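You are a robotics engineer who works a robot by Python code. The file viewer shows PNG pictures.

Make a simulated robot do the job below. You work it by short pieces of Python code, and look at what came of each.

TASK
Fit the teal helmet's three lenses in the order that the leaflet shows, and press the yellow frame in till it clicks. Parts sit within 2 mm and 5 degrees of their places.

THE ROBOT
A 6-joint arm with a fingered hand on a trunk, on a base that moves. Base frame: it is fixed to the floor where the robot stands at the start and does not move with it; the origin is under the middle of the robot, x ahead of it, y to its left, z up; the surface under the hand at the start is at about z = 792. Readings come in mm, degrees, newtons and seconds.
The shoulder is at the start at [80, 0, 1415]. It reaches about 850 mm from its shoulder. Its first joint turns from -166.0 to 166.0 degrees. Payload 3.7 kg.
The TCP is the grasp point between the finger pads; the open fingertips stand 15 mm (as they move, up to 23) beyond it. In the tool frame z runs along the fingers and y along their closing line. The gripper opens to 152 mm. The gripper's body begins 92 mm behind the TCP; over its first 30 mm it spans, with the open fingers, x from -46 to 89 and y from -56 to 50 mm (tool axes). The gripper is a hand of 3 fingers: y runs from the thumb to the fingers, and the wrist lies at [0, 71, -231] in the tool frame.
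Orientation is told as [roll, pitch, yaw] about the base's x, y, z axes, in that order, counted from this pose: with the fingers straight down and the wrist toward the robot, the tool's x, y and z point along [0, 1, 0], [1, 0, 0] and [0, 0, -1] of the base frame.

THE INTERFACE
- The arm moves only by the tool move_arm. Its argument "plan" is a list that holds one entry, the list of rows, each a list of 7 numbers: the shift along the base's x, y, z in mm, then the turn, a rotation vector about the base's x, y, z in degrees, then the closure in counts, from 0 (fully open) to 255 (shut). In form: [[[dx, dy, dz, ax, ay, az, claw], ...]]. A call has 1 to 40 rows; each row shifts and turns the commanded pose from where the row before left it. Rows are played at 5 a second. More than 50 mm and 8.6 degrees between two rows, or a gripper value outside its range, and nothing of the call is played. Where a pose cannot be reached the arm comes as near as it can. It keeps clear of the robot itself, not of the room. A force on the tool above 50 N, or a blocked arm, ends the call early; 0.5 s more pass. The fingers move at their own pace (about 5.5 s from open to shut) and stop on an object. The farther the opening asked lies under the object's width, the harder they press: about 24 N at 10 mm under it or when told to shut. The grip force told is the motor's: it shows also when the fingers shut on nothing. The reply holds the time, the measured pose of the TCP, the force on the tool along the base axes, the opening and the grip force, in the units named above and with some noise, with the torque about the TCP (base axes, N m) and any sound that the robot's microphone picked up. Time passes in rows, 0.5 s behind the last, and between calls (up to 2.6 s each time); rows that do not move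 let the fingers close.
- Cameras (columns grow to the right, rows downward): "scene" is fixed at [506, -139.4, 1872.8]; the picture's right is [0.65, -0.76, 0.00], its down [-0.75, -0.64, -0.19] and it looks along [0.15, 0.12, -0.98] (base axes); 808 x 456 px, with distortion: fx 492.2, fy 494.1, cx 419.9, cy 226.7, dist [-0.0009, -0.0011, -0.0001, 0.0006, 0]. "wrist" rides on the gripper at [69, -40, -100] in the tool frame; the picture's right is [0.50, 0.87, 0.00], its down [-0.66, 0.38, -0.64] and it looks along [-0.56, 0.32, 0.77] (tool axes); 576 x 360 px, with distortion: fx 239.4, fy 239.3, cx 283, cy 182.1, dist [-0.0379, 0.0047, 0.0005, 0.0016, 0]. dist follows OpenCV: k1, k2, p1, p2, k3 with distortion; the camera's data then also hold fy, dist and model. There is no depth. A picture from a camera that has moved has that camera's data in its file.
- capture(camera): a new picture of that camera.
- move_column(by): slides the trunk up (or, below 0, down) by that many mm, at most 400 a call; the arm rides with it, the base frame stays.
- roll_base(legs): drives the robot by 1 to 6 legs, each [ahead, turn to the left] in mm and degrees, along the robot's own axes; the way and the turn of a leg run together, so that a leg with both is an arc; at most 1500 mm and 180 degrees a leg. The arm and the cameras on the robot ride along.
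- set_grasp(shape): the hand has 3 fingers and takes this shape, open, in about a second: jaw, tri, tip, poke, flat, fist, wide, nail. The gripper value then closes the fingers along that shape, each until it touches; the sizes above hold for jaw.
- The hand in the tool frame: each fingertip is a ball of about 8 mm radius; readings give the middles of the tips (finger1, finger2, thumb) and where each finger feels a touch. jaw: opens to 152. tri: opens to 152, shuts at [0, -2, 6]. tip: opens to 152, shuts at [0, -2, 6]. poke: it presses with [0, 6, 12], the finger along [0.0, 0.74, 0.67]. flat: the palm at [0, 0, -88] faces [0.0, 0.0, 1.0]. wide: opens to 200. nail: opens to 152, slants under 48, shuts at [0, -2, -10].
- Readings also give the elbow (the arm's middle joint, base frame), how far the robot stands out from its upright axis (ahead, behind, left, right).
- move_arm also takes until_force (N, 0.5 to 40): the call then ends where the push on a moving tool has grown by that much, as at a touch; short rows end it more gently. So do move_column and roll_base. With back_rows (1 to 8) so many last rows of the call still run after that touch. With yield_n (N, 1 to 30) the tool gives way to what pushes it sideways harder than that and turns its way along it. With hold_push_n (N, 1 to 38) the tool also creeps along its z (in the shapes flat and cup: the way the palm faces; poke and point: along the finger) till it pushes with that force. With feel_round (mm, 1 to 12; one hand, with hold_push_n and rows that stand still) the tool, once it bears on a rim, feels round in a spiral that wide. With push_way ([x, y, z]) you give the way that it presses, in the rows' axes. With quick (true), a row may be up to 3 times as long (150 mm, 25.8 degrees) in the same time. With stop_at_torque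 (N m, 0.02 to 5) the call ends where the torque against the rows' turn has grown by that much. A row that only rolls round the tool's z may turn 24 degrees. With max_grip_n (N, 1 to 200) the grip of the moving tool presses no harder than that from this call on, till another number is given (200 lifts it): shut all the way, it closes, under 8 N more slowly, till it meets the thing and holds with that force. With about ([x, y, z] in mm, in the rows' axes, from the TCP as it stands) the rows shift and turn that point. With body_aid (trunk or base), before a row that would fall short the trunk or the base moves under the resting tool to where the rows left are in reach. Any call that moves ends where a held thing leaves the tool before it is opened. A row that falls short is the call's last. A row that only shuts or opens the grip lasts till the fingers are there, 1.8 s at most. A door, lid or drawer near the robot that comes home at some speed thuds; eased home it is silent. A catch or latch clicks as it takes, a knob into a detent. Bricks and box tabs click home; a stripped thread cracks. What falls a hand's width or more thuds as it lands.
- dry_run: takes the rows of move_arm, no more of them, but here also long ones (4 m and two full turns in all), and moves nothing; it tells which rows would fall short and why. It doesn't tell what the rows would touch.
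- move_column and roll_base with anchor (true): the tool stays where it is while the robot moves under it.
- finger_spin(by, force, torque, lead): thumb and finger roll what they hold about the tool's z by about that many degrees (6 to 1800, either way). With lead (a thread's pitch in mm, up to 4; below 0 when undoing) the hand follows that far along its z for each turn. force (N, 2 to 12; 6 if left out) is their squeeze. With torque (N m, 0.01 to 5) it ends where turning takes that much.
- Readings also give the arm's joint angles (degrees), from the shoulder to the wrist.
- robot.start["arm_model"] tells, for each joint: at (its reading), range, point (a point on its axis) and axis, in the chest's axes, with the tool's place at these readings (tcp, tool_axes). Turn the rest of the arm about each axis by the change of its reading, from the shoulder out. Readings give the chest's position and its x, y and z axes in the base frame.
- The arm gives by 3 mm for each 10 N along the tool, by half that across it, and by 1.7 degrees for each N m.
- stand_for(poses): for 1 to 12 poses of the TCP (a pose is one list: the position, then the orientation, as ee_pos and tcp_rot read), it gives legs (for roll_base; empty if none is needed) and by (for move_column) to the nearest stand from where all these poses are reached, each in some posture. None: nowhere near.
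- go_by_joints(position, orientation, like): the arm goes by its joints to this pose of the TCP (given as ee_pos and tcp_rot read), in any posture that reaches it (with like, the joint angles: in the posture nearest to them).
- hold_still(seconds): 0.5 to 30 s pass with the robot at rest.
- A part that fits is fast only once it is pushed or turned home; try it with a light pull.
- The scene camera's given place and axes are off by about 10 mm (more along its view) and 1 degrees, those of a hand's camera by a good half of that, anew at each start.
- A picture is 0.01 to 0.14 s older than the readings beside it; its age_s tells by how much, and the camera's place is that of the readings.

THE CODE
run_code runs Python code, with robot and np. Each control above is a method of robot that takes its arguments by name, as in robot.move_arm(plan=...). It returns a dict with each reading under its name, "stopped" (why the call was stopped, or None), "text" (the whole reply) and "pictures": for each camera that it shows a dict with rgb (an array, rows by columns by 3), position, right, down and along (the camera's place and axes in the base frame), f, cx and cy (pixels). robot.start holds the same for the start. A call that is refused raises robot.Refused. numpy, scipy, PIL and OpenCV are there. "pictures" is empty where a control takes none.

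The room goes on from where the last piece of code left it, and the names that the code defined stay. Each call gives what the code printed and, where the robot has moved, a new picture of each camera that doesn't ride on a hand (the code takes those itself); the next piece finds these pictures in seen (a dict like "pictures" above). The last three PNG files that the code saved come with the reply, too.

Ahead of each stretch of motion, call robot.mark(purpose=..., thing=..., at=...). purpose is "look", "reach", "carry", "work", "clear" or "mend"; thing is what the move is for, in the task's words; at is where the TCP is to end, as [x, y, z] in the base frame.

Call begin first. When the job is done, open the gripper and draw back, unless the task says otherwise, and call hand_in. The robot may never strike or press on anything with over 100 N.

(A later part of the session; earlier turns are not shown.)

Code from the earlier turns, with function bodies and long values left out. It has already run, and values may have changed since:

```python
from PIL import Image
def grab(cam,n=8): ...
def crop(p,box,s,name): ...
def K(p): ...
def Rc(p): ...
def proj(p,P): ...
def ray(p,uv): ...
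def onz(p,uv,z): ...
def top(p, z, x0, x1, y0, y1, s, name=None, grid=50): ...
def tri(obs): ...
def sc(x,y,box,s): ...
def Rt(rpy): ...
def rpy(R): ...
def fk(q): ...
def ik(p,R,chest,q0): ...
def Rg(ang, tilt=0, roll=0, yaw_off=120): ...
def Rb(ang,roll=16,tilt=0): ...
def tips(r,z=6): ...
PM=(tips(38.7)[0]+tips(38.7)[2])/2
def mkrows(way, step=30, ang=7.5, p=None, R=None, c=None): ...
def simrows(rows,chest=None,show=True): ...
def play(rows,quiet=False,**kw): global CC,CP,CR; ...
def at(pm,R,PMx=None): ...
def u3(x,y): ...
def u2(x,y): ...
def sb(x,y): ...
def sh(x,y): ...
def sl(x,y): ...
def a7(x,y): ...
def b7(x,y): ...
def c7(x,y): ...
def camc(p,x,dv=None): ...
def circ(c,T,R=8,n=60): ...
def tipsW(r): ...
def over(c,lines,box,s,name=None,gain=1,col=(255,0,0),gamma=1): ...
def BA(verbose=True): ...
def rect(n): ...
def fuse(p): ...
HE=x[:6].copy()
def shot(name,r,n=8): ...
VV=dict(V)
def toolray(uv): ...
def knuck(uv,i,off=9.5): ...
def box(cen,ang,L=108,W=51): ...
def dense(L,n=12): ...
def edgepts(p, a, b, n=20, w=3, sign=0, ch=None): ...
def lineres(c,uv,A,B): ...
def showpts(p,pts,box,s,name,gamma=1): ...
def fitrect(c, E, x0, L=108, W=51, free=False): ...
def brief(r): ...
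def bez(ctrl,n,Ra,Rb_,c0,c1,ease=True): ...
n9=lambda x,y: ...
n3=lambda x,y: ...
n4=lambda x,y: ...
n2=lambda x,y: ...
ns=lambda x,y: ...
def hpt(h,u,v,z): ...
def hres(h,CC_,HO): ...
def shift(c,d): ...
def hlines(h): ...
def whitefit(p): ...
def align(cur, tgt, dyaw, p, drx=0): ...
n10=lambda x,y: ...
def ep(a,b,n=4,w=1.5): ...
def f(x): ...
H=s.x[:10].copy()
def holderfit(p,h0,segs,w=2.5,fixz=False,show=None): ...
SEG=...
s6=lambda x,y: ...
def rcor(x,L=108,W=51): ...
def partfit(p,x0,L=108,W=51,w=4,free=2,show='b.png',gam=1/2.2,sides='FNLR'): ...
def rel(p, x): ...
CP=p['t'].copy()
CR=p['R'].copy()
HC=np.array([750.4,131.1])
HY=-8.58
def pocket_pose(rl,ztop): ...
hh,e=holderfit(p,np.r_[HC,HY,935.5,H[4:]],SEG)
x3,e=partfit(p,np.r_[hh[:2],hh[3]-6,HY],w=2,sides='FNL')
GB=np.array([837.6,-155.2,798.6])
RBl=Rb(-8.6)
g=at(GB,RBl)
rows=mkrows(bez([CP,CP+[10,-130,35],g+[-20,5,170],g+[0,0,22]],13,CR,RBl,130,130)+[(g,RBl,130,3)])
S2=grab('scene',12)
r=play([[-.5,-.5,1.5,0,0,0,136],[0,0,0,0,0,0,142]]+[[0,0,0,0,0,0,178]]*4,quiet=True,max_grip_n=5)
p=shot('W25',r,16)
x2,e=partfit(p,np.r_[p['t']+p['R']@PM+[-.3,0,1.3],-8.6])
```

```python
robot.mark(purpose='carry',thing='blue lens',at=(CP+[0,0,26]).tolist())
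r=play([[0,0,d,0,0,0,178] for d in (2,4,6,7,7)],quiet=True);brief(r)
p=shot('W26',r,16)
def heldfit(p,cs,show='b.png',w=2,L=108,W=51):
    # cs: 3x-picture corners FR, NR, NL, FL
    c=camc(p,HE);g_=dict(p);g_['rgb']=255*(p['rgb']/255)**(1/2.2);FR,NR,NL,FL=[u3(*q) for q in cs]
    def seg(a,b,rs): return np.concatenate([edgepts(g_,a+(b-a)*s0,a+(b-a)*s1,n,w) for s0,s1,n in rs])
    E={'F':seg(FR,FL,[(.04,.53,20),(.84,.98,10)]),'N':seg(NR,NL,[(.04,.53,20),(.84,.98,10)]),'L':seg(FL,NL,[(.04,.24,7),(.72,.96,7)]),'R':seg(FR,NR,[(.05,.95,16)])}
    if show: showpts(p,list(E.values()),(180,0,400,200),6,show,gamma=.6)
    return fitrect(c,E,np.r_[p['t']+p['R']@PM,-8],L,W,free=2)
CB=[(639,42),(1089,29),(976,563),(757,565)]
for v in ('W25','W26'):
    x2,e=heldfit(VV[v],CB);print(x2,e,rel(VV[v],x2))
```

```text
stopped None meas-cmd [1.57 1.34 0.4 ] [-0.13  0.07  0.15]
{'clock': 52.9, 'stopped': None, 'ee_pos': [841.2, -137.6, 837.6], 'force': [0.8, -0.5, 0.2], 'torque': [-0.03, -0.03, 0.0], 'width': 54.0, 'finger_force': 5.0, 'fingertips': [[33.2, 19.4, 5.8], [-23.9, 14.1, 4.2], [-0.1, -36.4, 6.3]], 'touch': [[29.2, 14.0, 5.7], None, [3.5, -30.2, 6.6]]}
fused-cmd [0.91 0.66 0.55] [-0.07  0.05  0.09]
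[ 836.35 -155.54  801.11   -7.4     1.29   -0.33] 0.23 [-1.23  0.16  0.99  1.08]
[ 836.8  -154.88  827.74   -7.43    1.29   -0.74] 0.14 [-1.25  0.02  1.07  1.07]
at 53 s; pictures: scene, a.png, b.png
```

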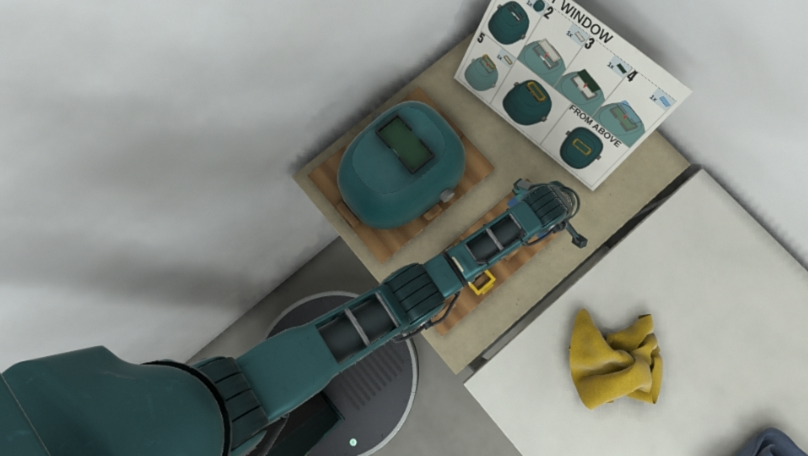

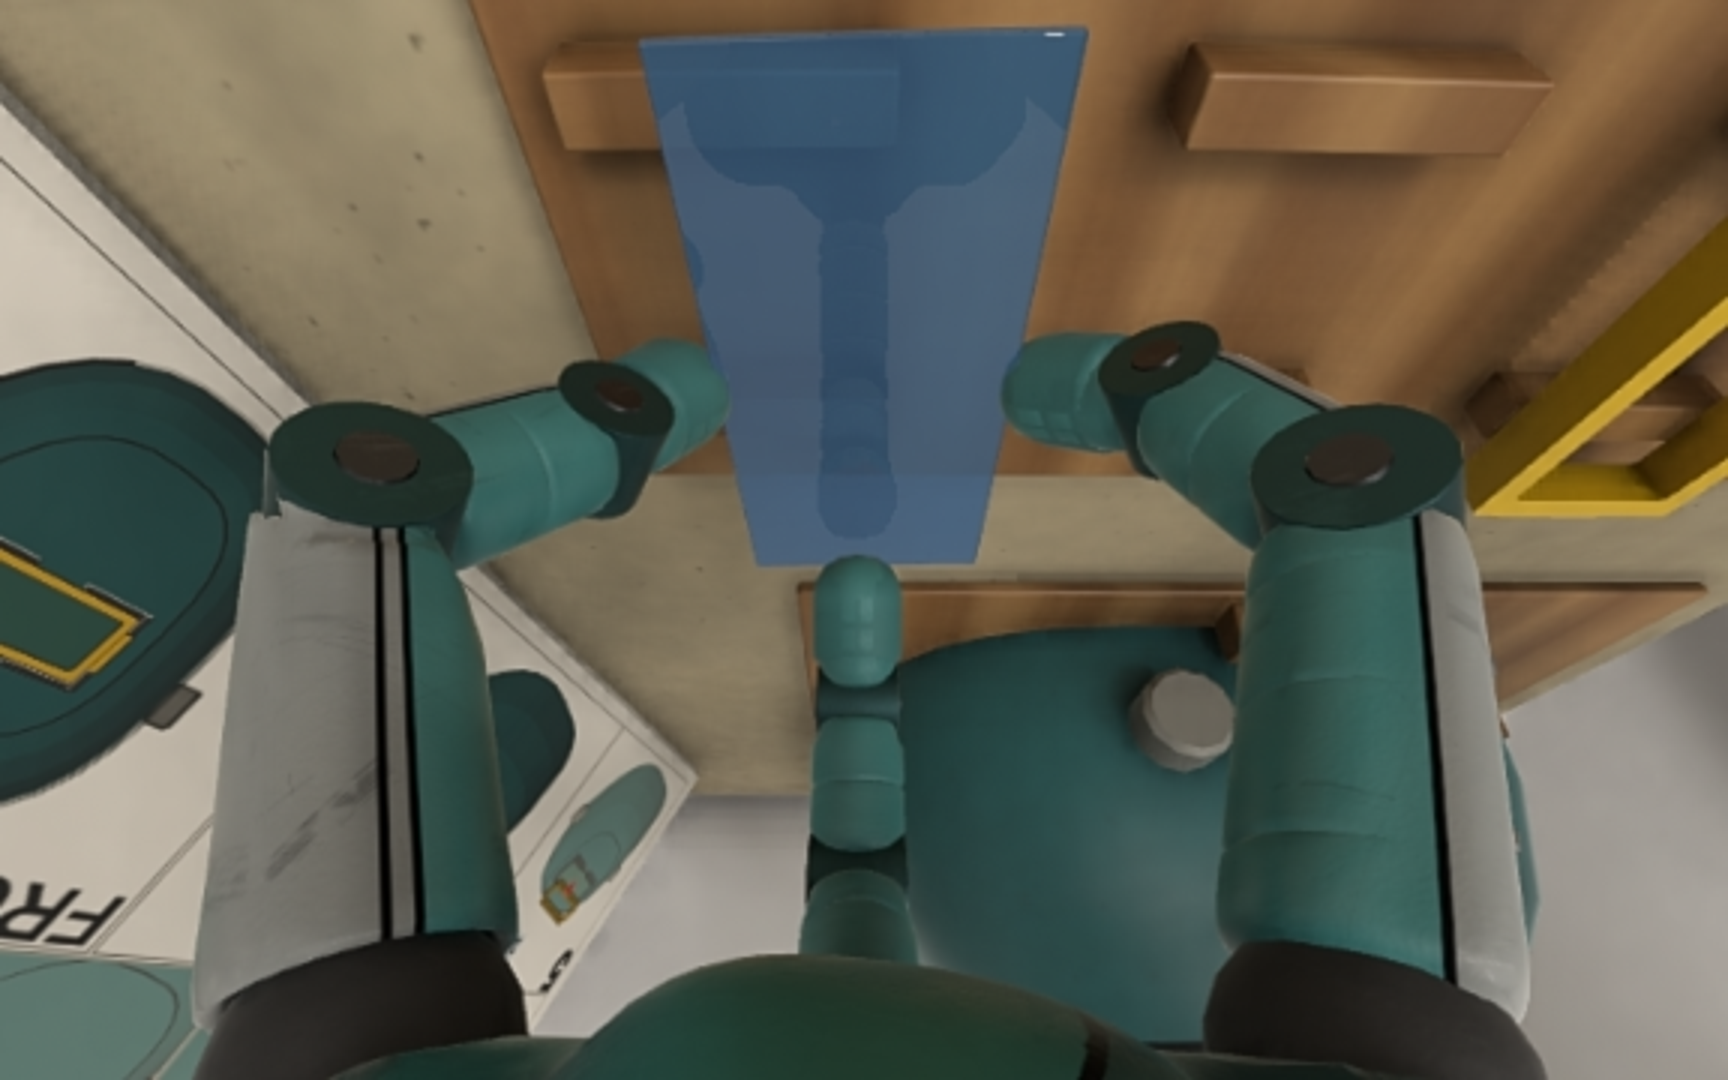

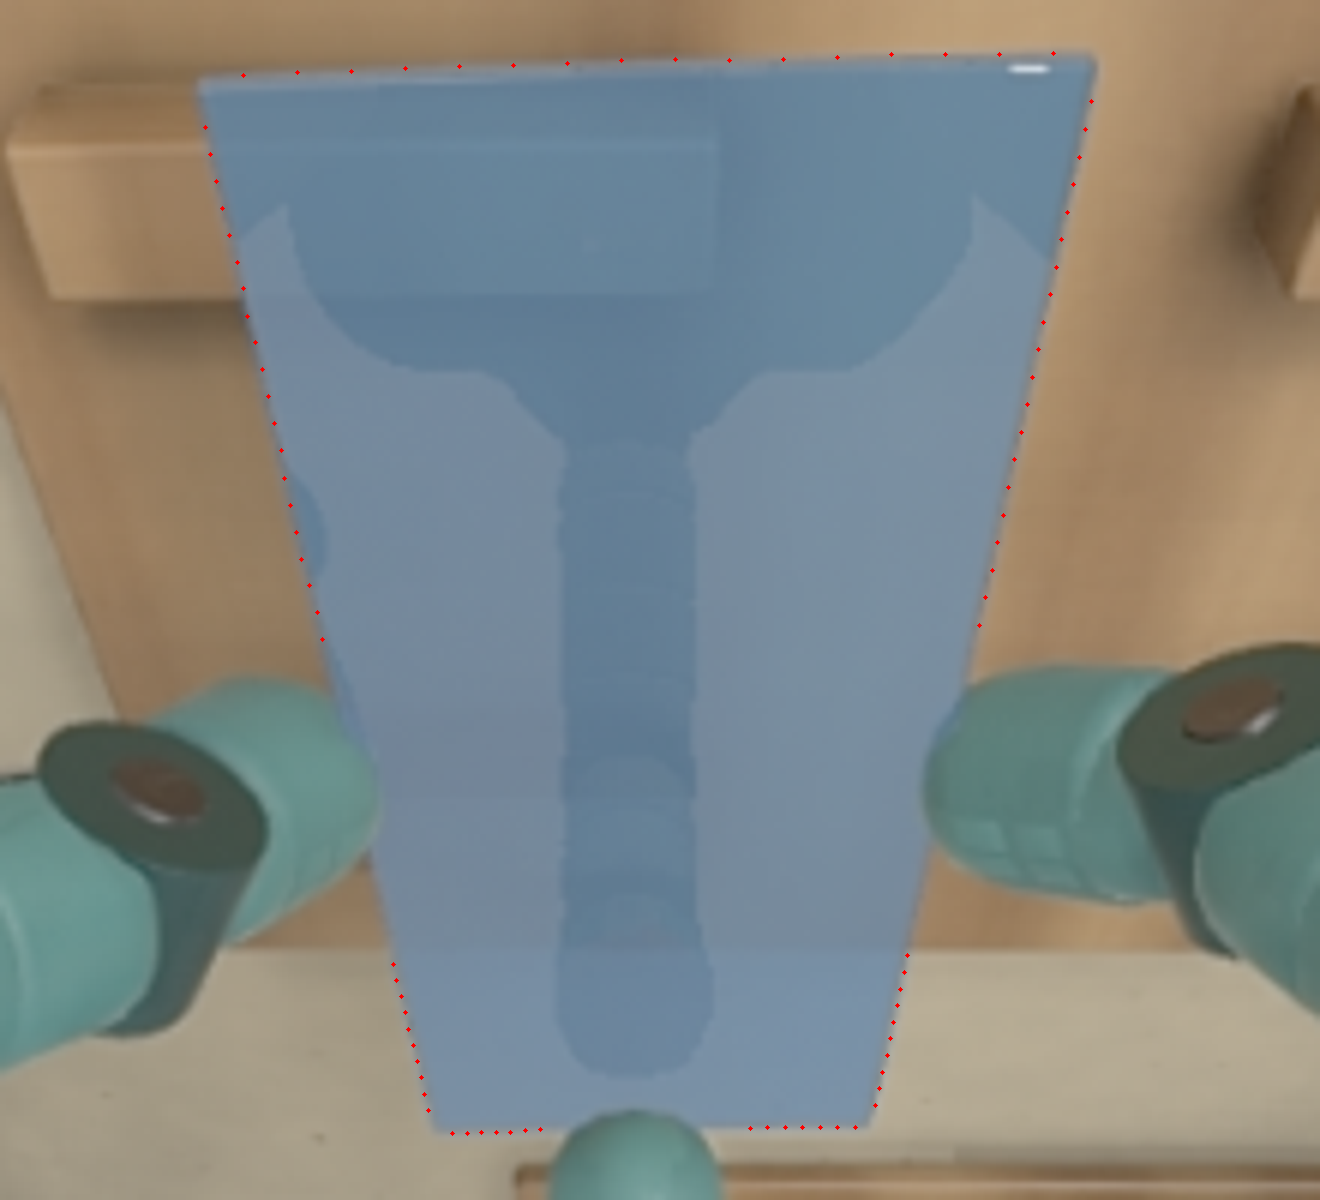

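```python
P2,R2=align(x2[:3]+[.08,.5,0],np.r_[HC+[0,-.6],941.5],HY-x2[3],p,drx=-1.0)
P2=P2+(p['t']-CP)-[-.2,.2,-.4]
rows=mkrows(bez([CP,CP+[-15,0,160],P2+[15,-140,55],P2+[0,0,14]],17,CR,R2,178,178)+[(P2,R2,178,3)]);simrows(rows)
robot.mark(purpose='carry',thing='blue lens',at=P2.tolist())
r=play(rows,quiet=True);brief(r)
p=shot('W27',r,24);x2,e=heldfit(p,CB);print(x2,e,rel(p,x2))
hh,e=holderfit(p,np.r_[HC,HY,935.2,H[4:]],SEG,show='c.png');print(hh[:4],e)
```

```text
[ 839. -139.  847.] [-14.  -8. 142.] 178 [   7.   40.   55.   -2.  -62. -151.] 0.0
[ 837. -138.  862.] [-14.  -8. 142.] 178 [   7.   40.   59.   -2.  -65. -151.] 0.0
[ 834. -135.  879.] [-14.  -8. 142.] 178 [   7.   39.   64.   -2.  -69. -151.] 0.0
[ 830. -129.  900.] [-14.  -8. 142.] 178 [   6.   39.   70.   -3.  -74. -151.] 0.0
[ 825. -119.  923.] [-14.  -8. 142.] 178 [   5.   39.   76.   -3.  -80. -150.] 0.0
[ 817. -103.  944.] [-14.  -8. 142.] 178 [   4.   38.   82.   -4.  -85. -149.] 0.0
[808. -81. 962.] [-14.  -8. 142.] 178 [   1.   37.   87.   -6.  -91. -147.] 0.0
[799. -55. 975.] [-14.  -8. 142.] 178 [  -2.   36.   92.   -8.  -95. -145.] 0.0
[790. -26. 982.] [-13.  -8. 142.] 178 [  -6.   36.   96.  -10.  -98. -143.] 0.0
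[782.   4. 986.] [-13.  -8. 142.] 178 [  -9.   35.   99.  -12. -101. -140.] 0.0
[775.  32. 986.] [-13.  -8. 141.] 178 [ -13.   34.  100.  -15. -102. -138.] 0.0
[769.  60. 984.] [-13.  -8. 141.] 178 [ -17.   33.  101.  -17. -103. -135.] 0.0
[764.  84. 980.] [-13.  -8. 141.] 178 [ -20.   33.  101.  -19. -103. -132.] 0.0
[760. 105. 976.] [-13.  -7. 141.] 178 [ -23.   33.  100.  -20. -103. -130.] 0.0
[757. 123. 972.] [-13.  -7. 141.] 178 [ -26.   33.   99.  -21. -102. -128.] 0.0
[756. 137. 968.] [-13.  -7. 141.] 178 [ -28.   33.   98.  -22. -102. -126.] 0.0
[755. 146. 966.] [-13.  -7. 141.] 178 [ -29.   33.   97.  -23. -102. -125.] 0.0
[755. 146. 961.] [-13.  -7. 141.] 178 [ -29.   33.   96.  -23. -101. -125.] 0.0
[755. 146. 956.] [-13.  -7. 141.] 178 [ -29.   32.   96.  -23. -100. -124.] 0.0
[755. 146. 952.] [-13.  -7. 141.] 178 [ -29.   32.   96.  -23.  -99. -124.] 0.0
stopped None meas-cmd [0.78 0.92 0.38] [ 0.36 -0.08  0.05]
{'clock': 57.2, 'stopped': None, 'ee_pos': [755.4, 147.4, 952.0], 'force': [0.0, -0.9, -0.5], 'torque': [0.01, 0.0, 0.0], 'width': 54.0, 'finger_force': 4.7, 'fingertips': [[31.9, 19.5, 6.0], [-23.9, 14.1, 4.2], [-0.1, -36.4, 6.3]], 'touch': [[28.5, 14.0, 6.3], None, [3.1, -29.7, 5.7]]}
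fused-cmd [ 0.47  0.76 -0.08] [ 0.3  -0.11  0.07]
[751.06 130.54 941.89  -8.59   0.52  -0.59] 0.17 [-1.18 -0.04  1.25  1.09]
[750.62 131.47  -8.51 933.73] 0.2
at 57 s; pictures: scene, a.png, b.png, c.png
```

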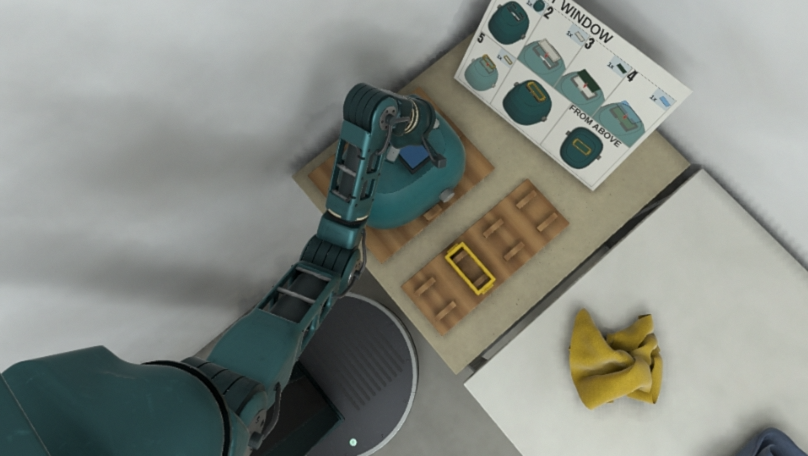

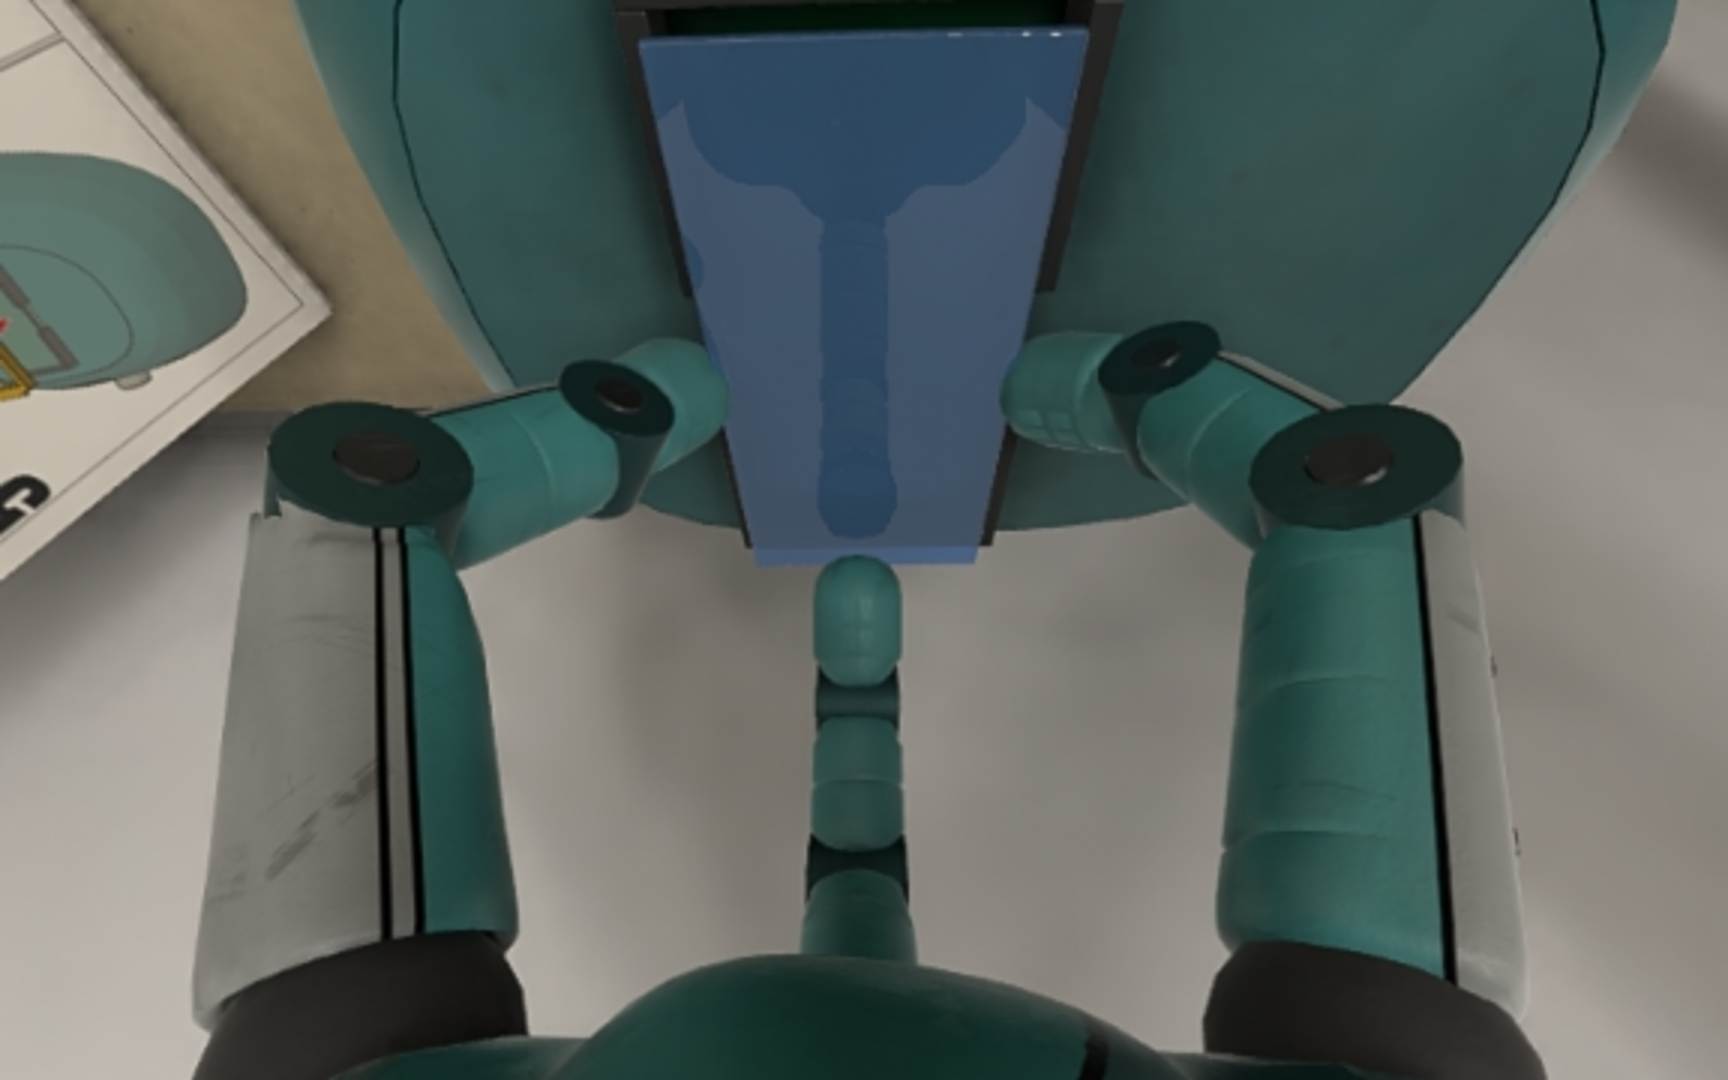

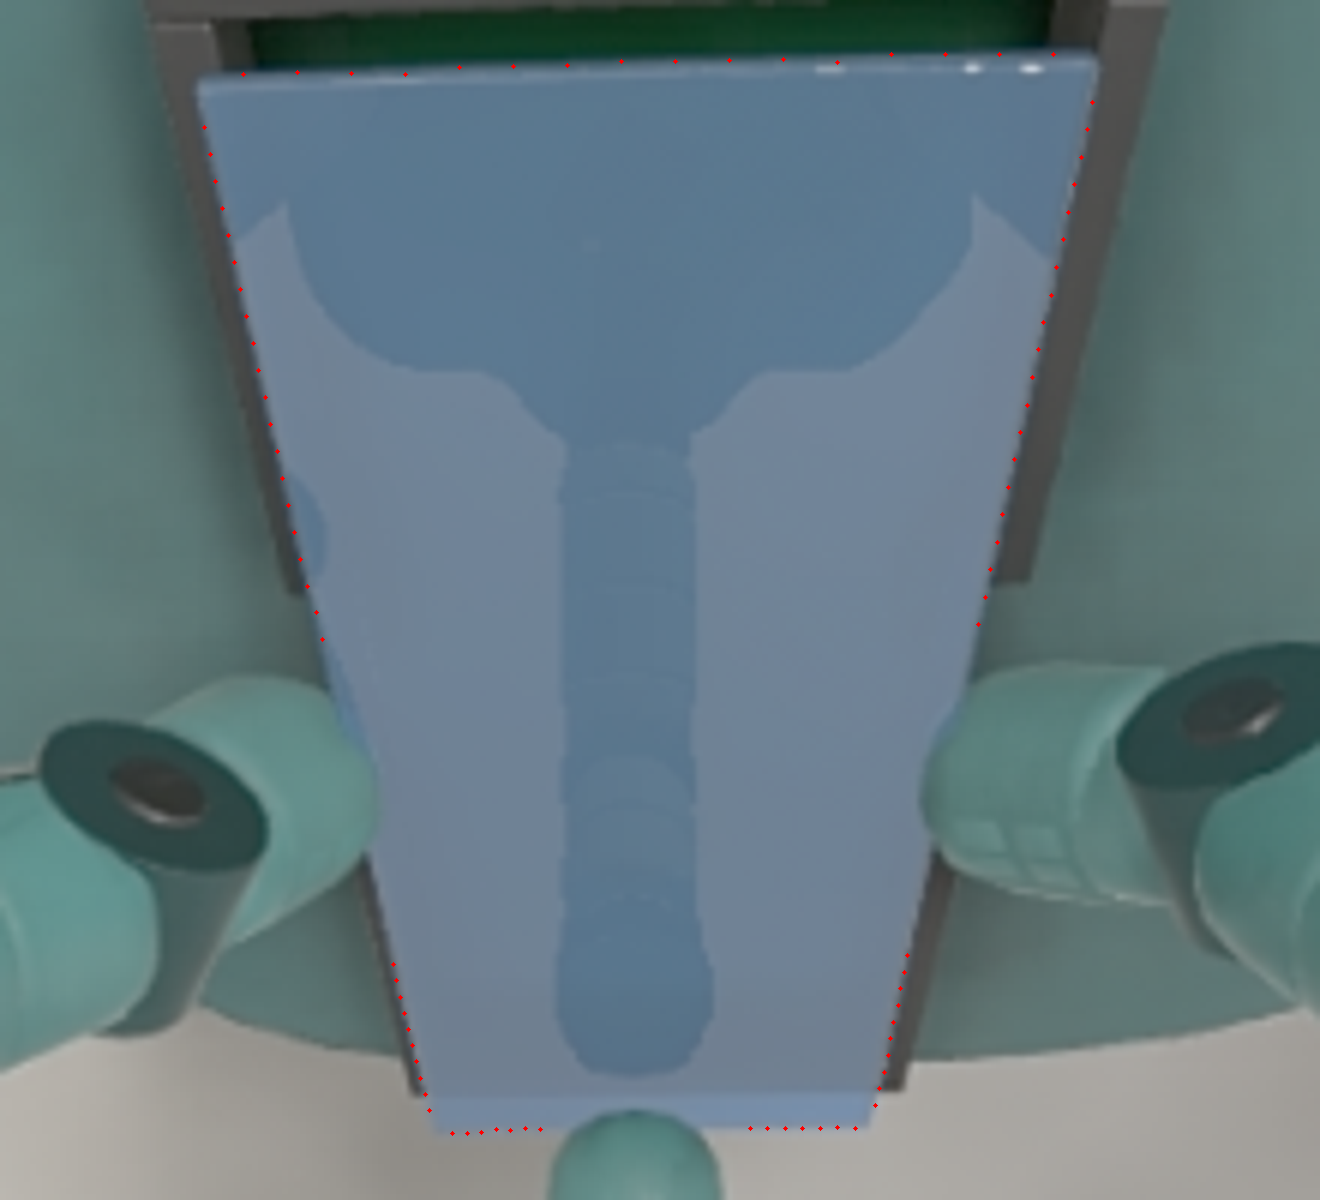

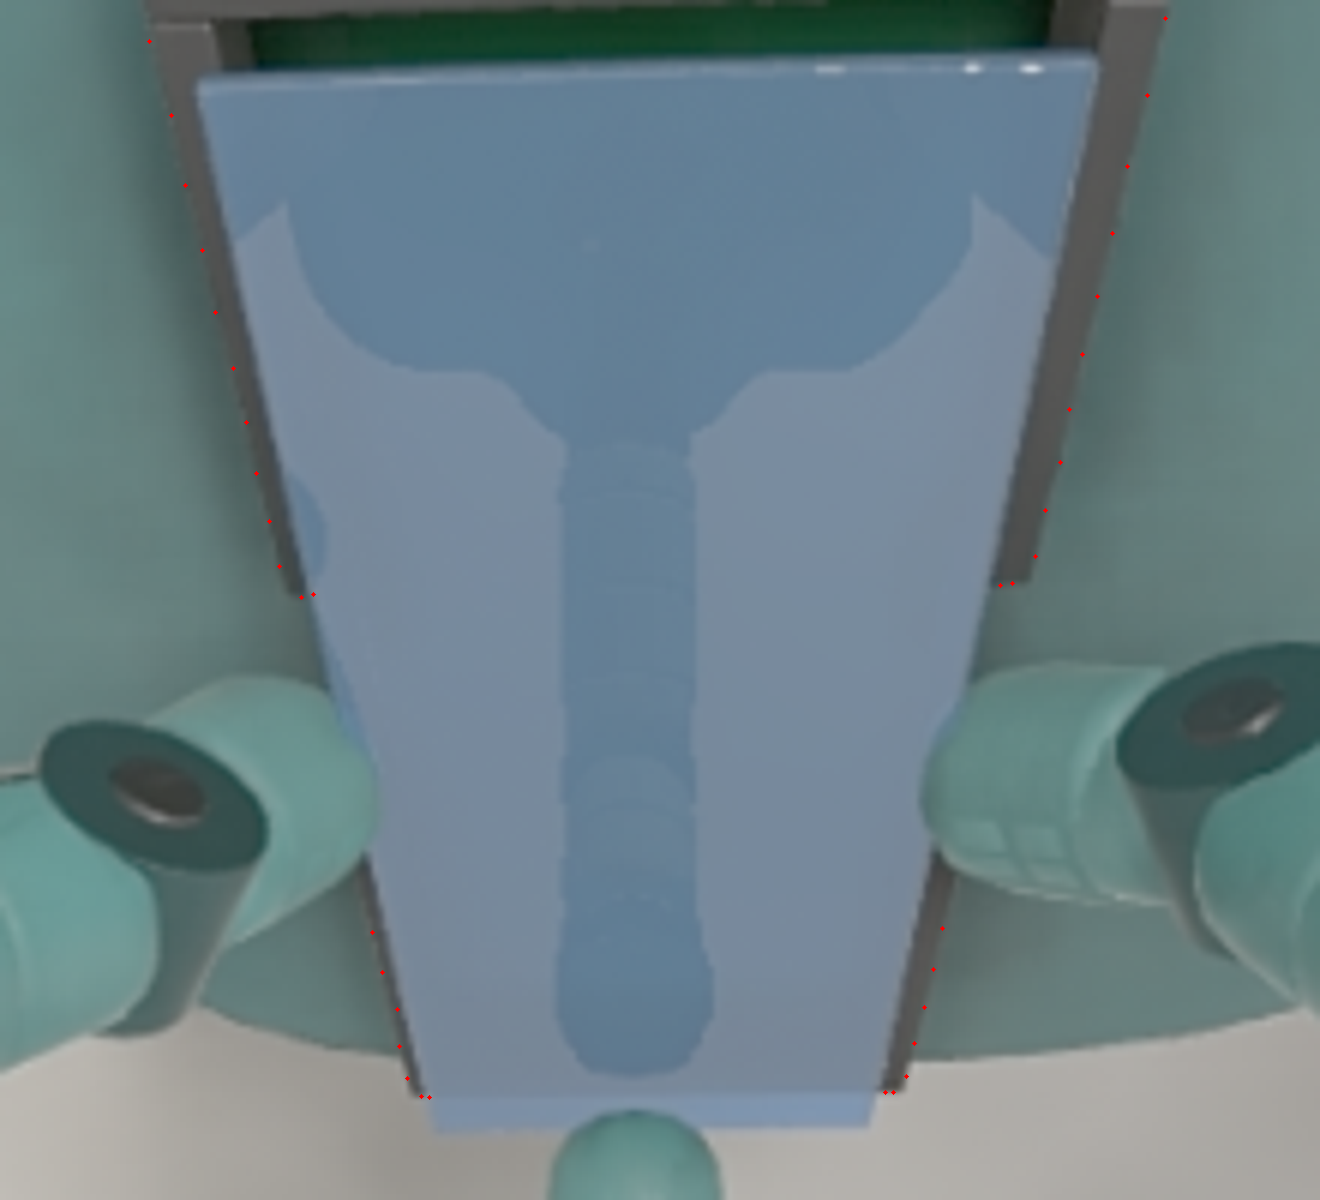

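```python
P2=CP+[-.5,0.05,-2.5]
rows=mkrows([(P2,CR,178,2),(P2+[0,0,-7.2],CR,178,6)])
robot.mark(purpose='carry',thing='blue lens',at=(P2+[0,0,-7.2]).tolist())
r=play(rows,quiet=True,until_force=2.5);brief(r)
p=shot('W28',r,24);x2,e=heldfit(p,CB,show=None);print(x2,e,rel(p,x2))
hh,e=holderfit(p,np.r_[HC,HY,935.,H[4:]],SEG[:4]+SEG[6:],show='c.png');print(hh[:4],e)
```

```text
stopped None meas-cmd [0.28 1.87 0.78] [ 0.3  -0.16  0.05]
{'clock': 59.1, 'stopped': None, 'ee_pos': [754.4, 148.4, 942.7], 'force': [0.3, 0.6, 1.7], 'torque': [-0.02, 0.06, 0.02], 'width': 53.7, 'finger_force': 5.4, 'fingertips': [[33.4, 19.2, 7.2], [-23.9, 14.1, 4.2], [-0.1, -36.4, 6.3]], 'touch': [[31.5, 13.5, 9.5], None, [2.7, -29.9, 6.0]]}
fused-cmd [0.15 1.88 1.29] [ 0.26 -0.15  0.07]
[749.95 132.35 932.99  -8.44   0.34  -1.92] 0.18 [-1.57  0.56  0.67  1.23]
[750.39 132.42  -8.57 934.75] 0.15
at 59 s; pictures: scene, a.png, c.png
```

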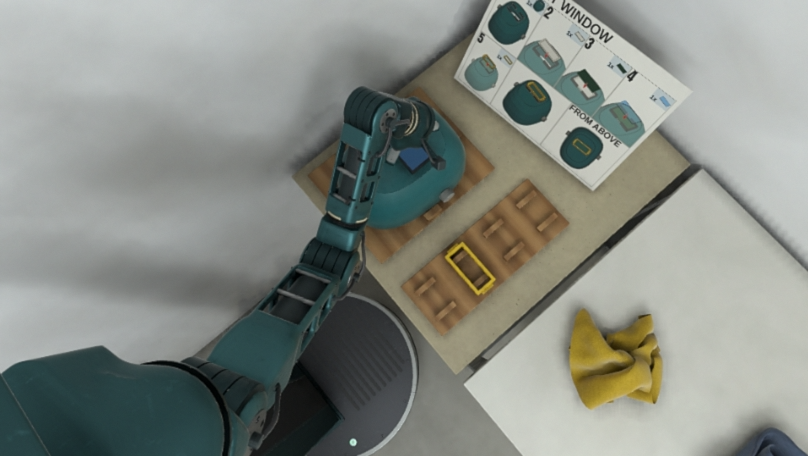

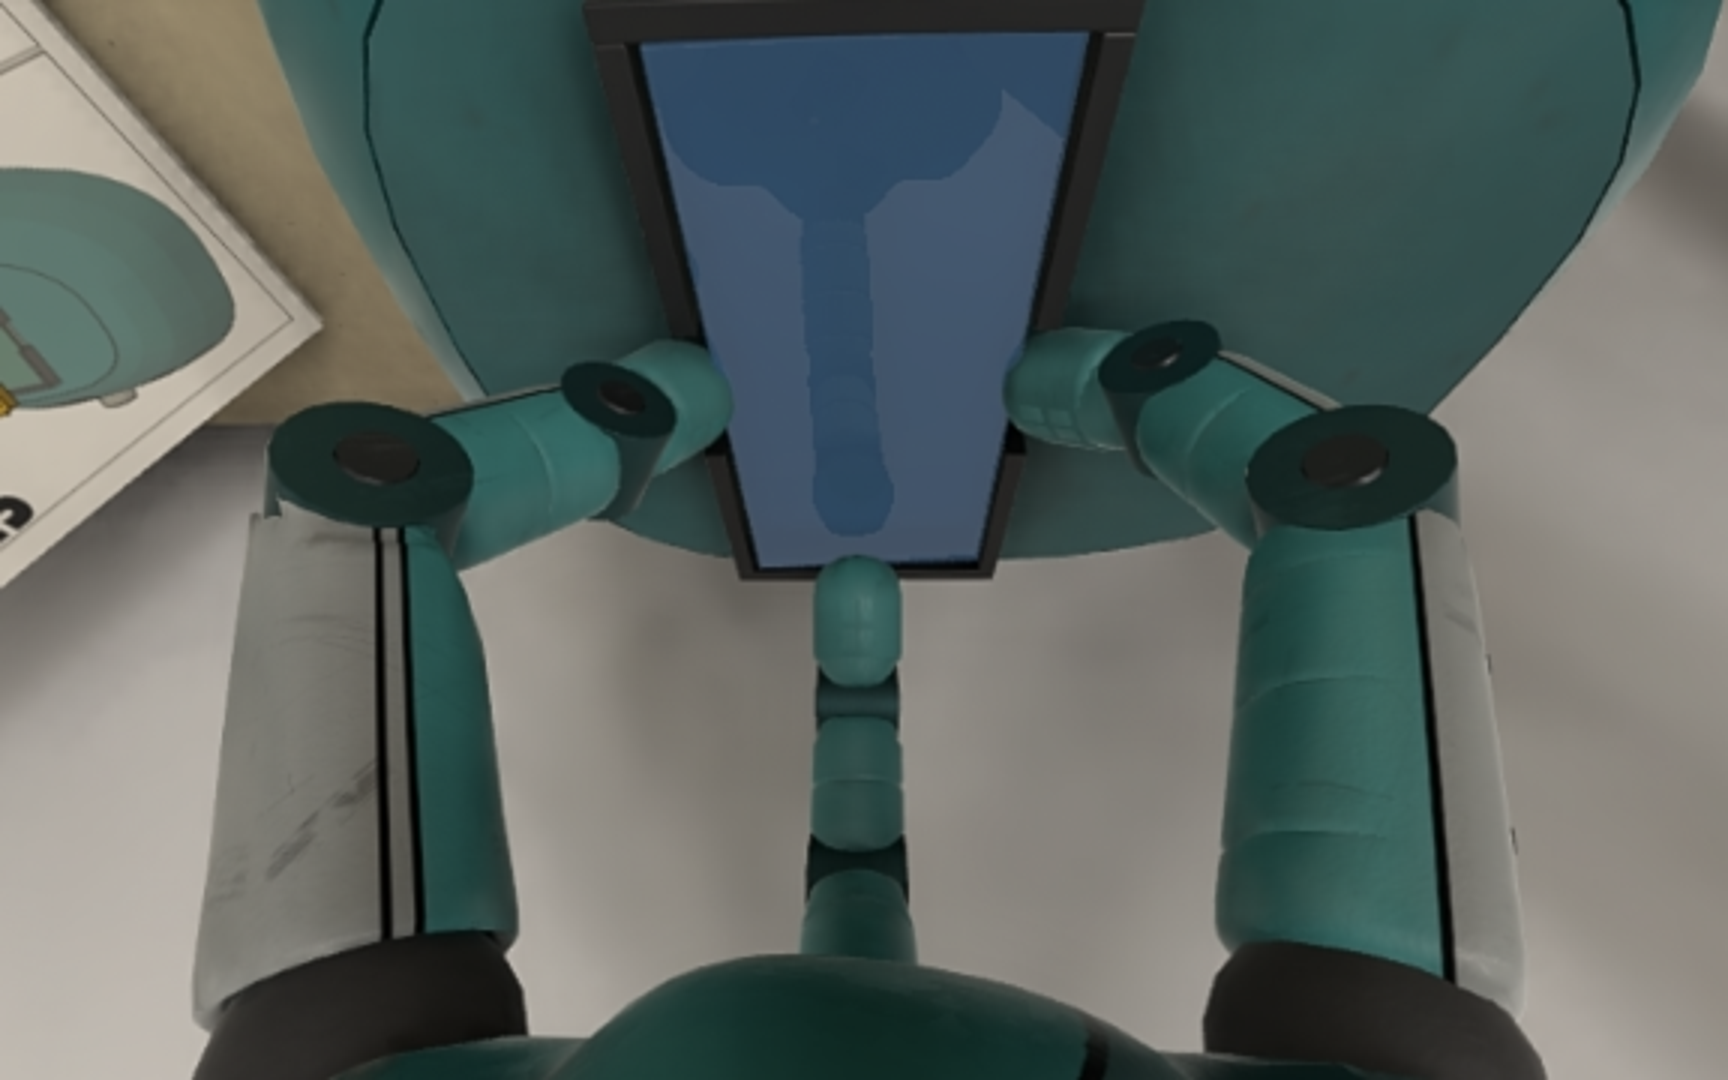

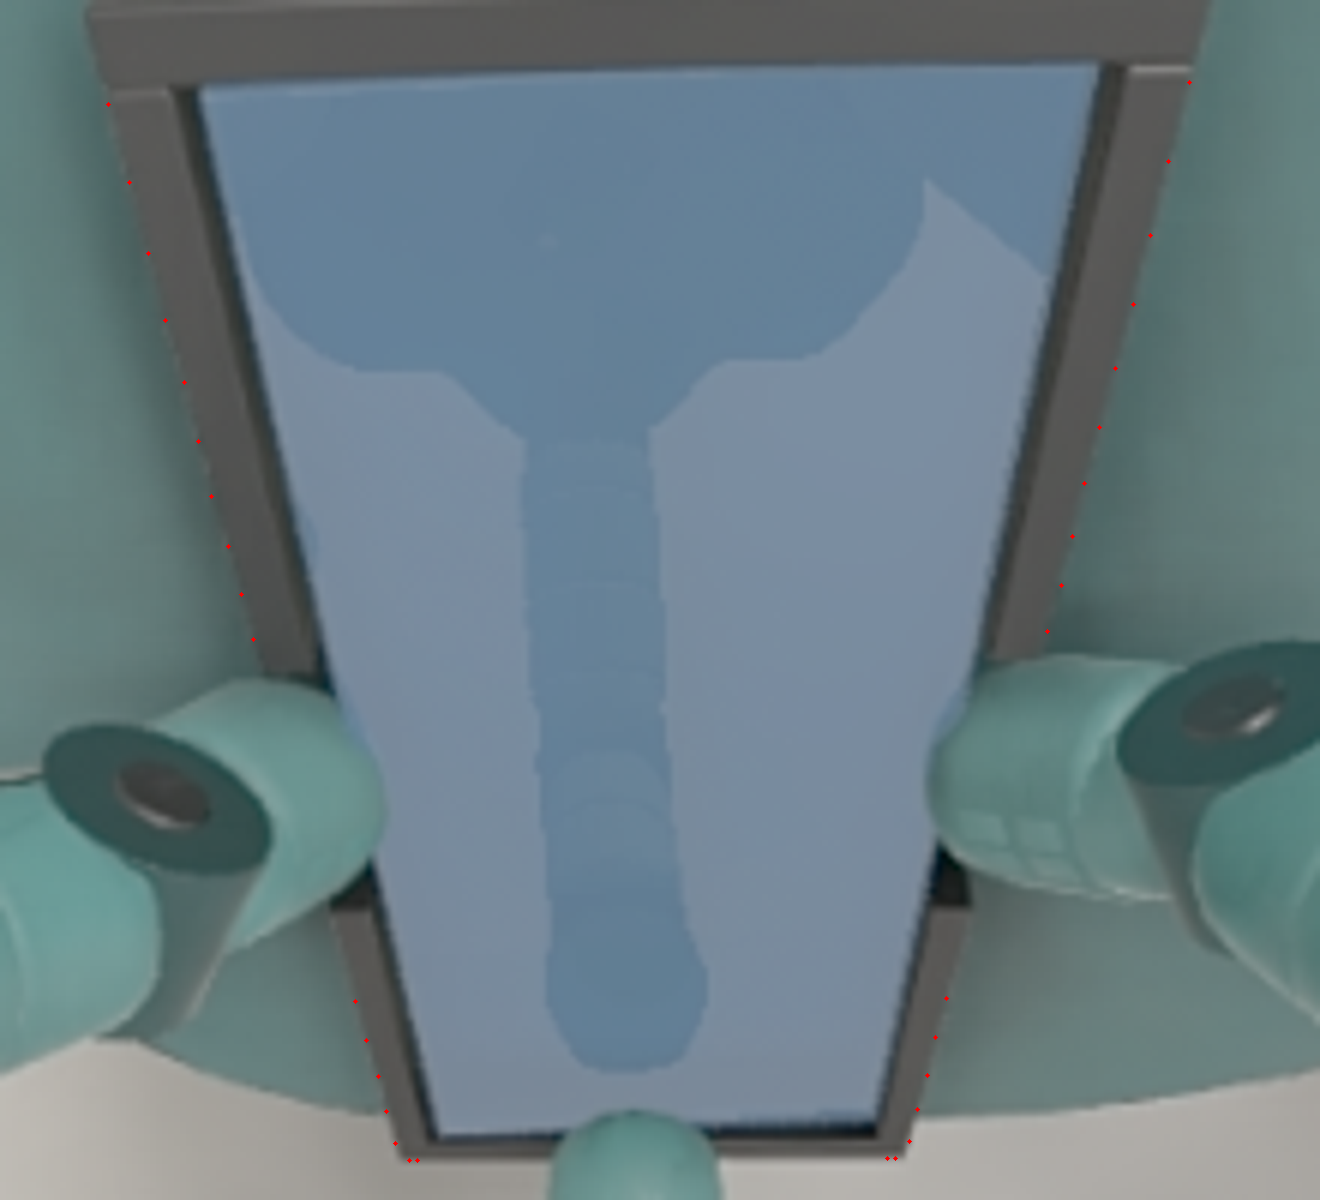

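```python
robot.mark(purpose='clear',thing='blue lens',at=(CP+[0,0,25]).tolist())
r=play([[0,0,0,0,0,0,142]]+[[0,0,d,0,0,0,c_] for d,c_ in((4,142),(9,140),(12,130))],quiet=True);brief(r);p=shot('W29',r,24);c=camc(p,HE)
hh,e=holderfit(p,np.r_[HC,HY,935.,H[4:]],SEG);print(hh[:4],e)
x3,e=partfit(p,np.r_[hh[:2],hh[3]-5,HY],w=2,sides='FNL');print(x3,e)
ims=[over(VV['W4'],[],(385,0,485,40),14,gamma=.8),over(VV['W5'],[],(460,0,560,40),14,gamma=.8),over(VV['W16'],[],(0,0,100,40),14,gamma=.8)]
Image.fromarray(np.vstack(ims)).save('c.png')
```

```text
stopped None meas-cmd [-0.42  0.57  0.38] [ 0.3  -0.16  0.05]
{'clock': 61.1, 'stopped': None, 'ee_pos': [753.7, 147.1, 967.3], 'force': [-0.2, 0.3, 0.2], 'torque': [0.01, 0.01, -0.03], 'width': 74.9, 'finger_force': 0.0, 'fingertips': [[40.4, 22.1, 5.4], [-39.4, 22.9, 6.1], [-0.2, -45.4, 6.4]]}
fused-cmd [-0.44  1.04  0.32] [ 0.28 -0.21  0.04]
[750.54 131.52  -8.52 935.61] 0.13
[750.49 130.4  931.12  -8.78   0.2   -0.08] 0.18
at 61 s; pictures: scene, a.png, b.png, c.png
```

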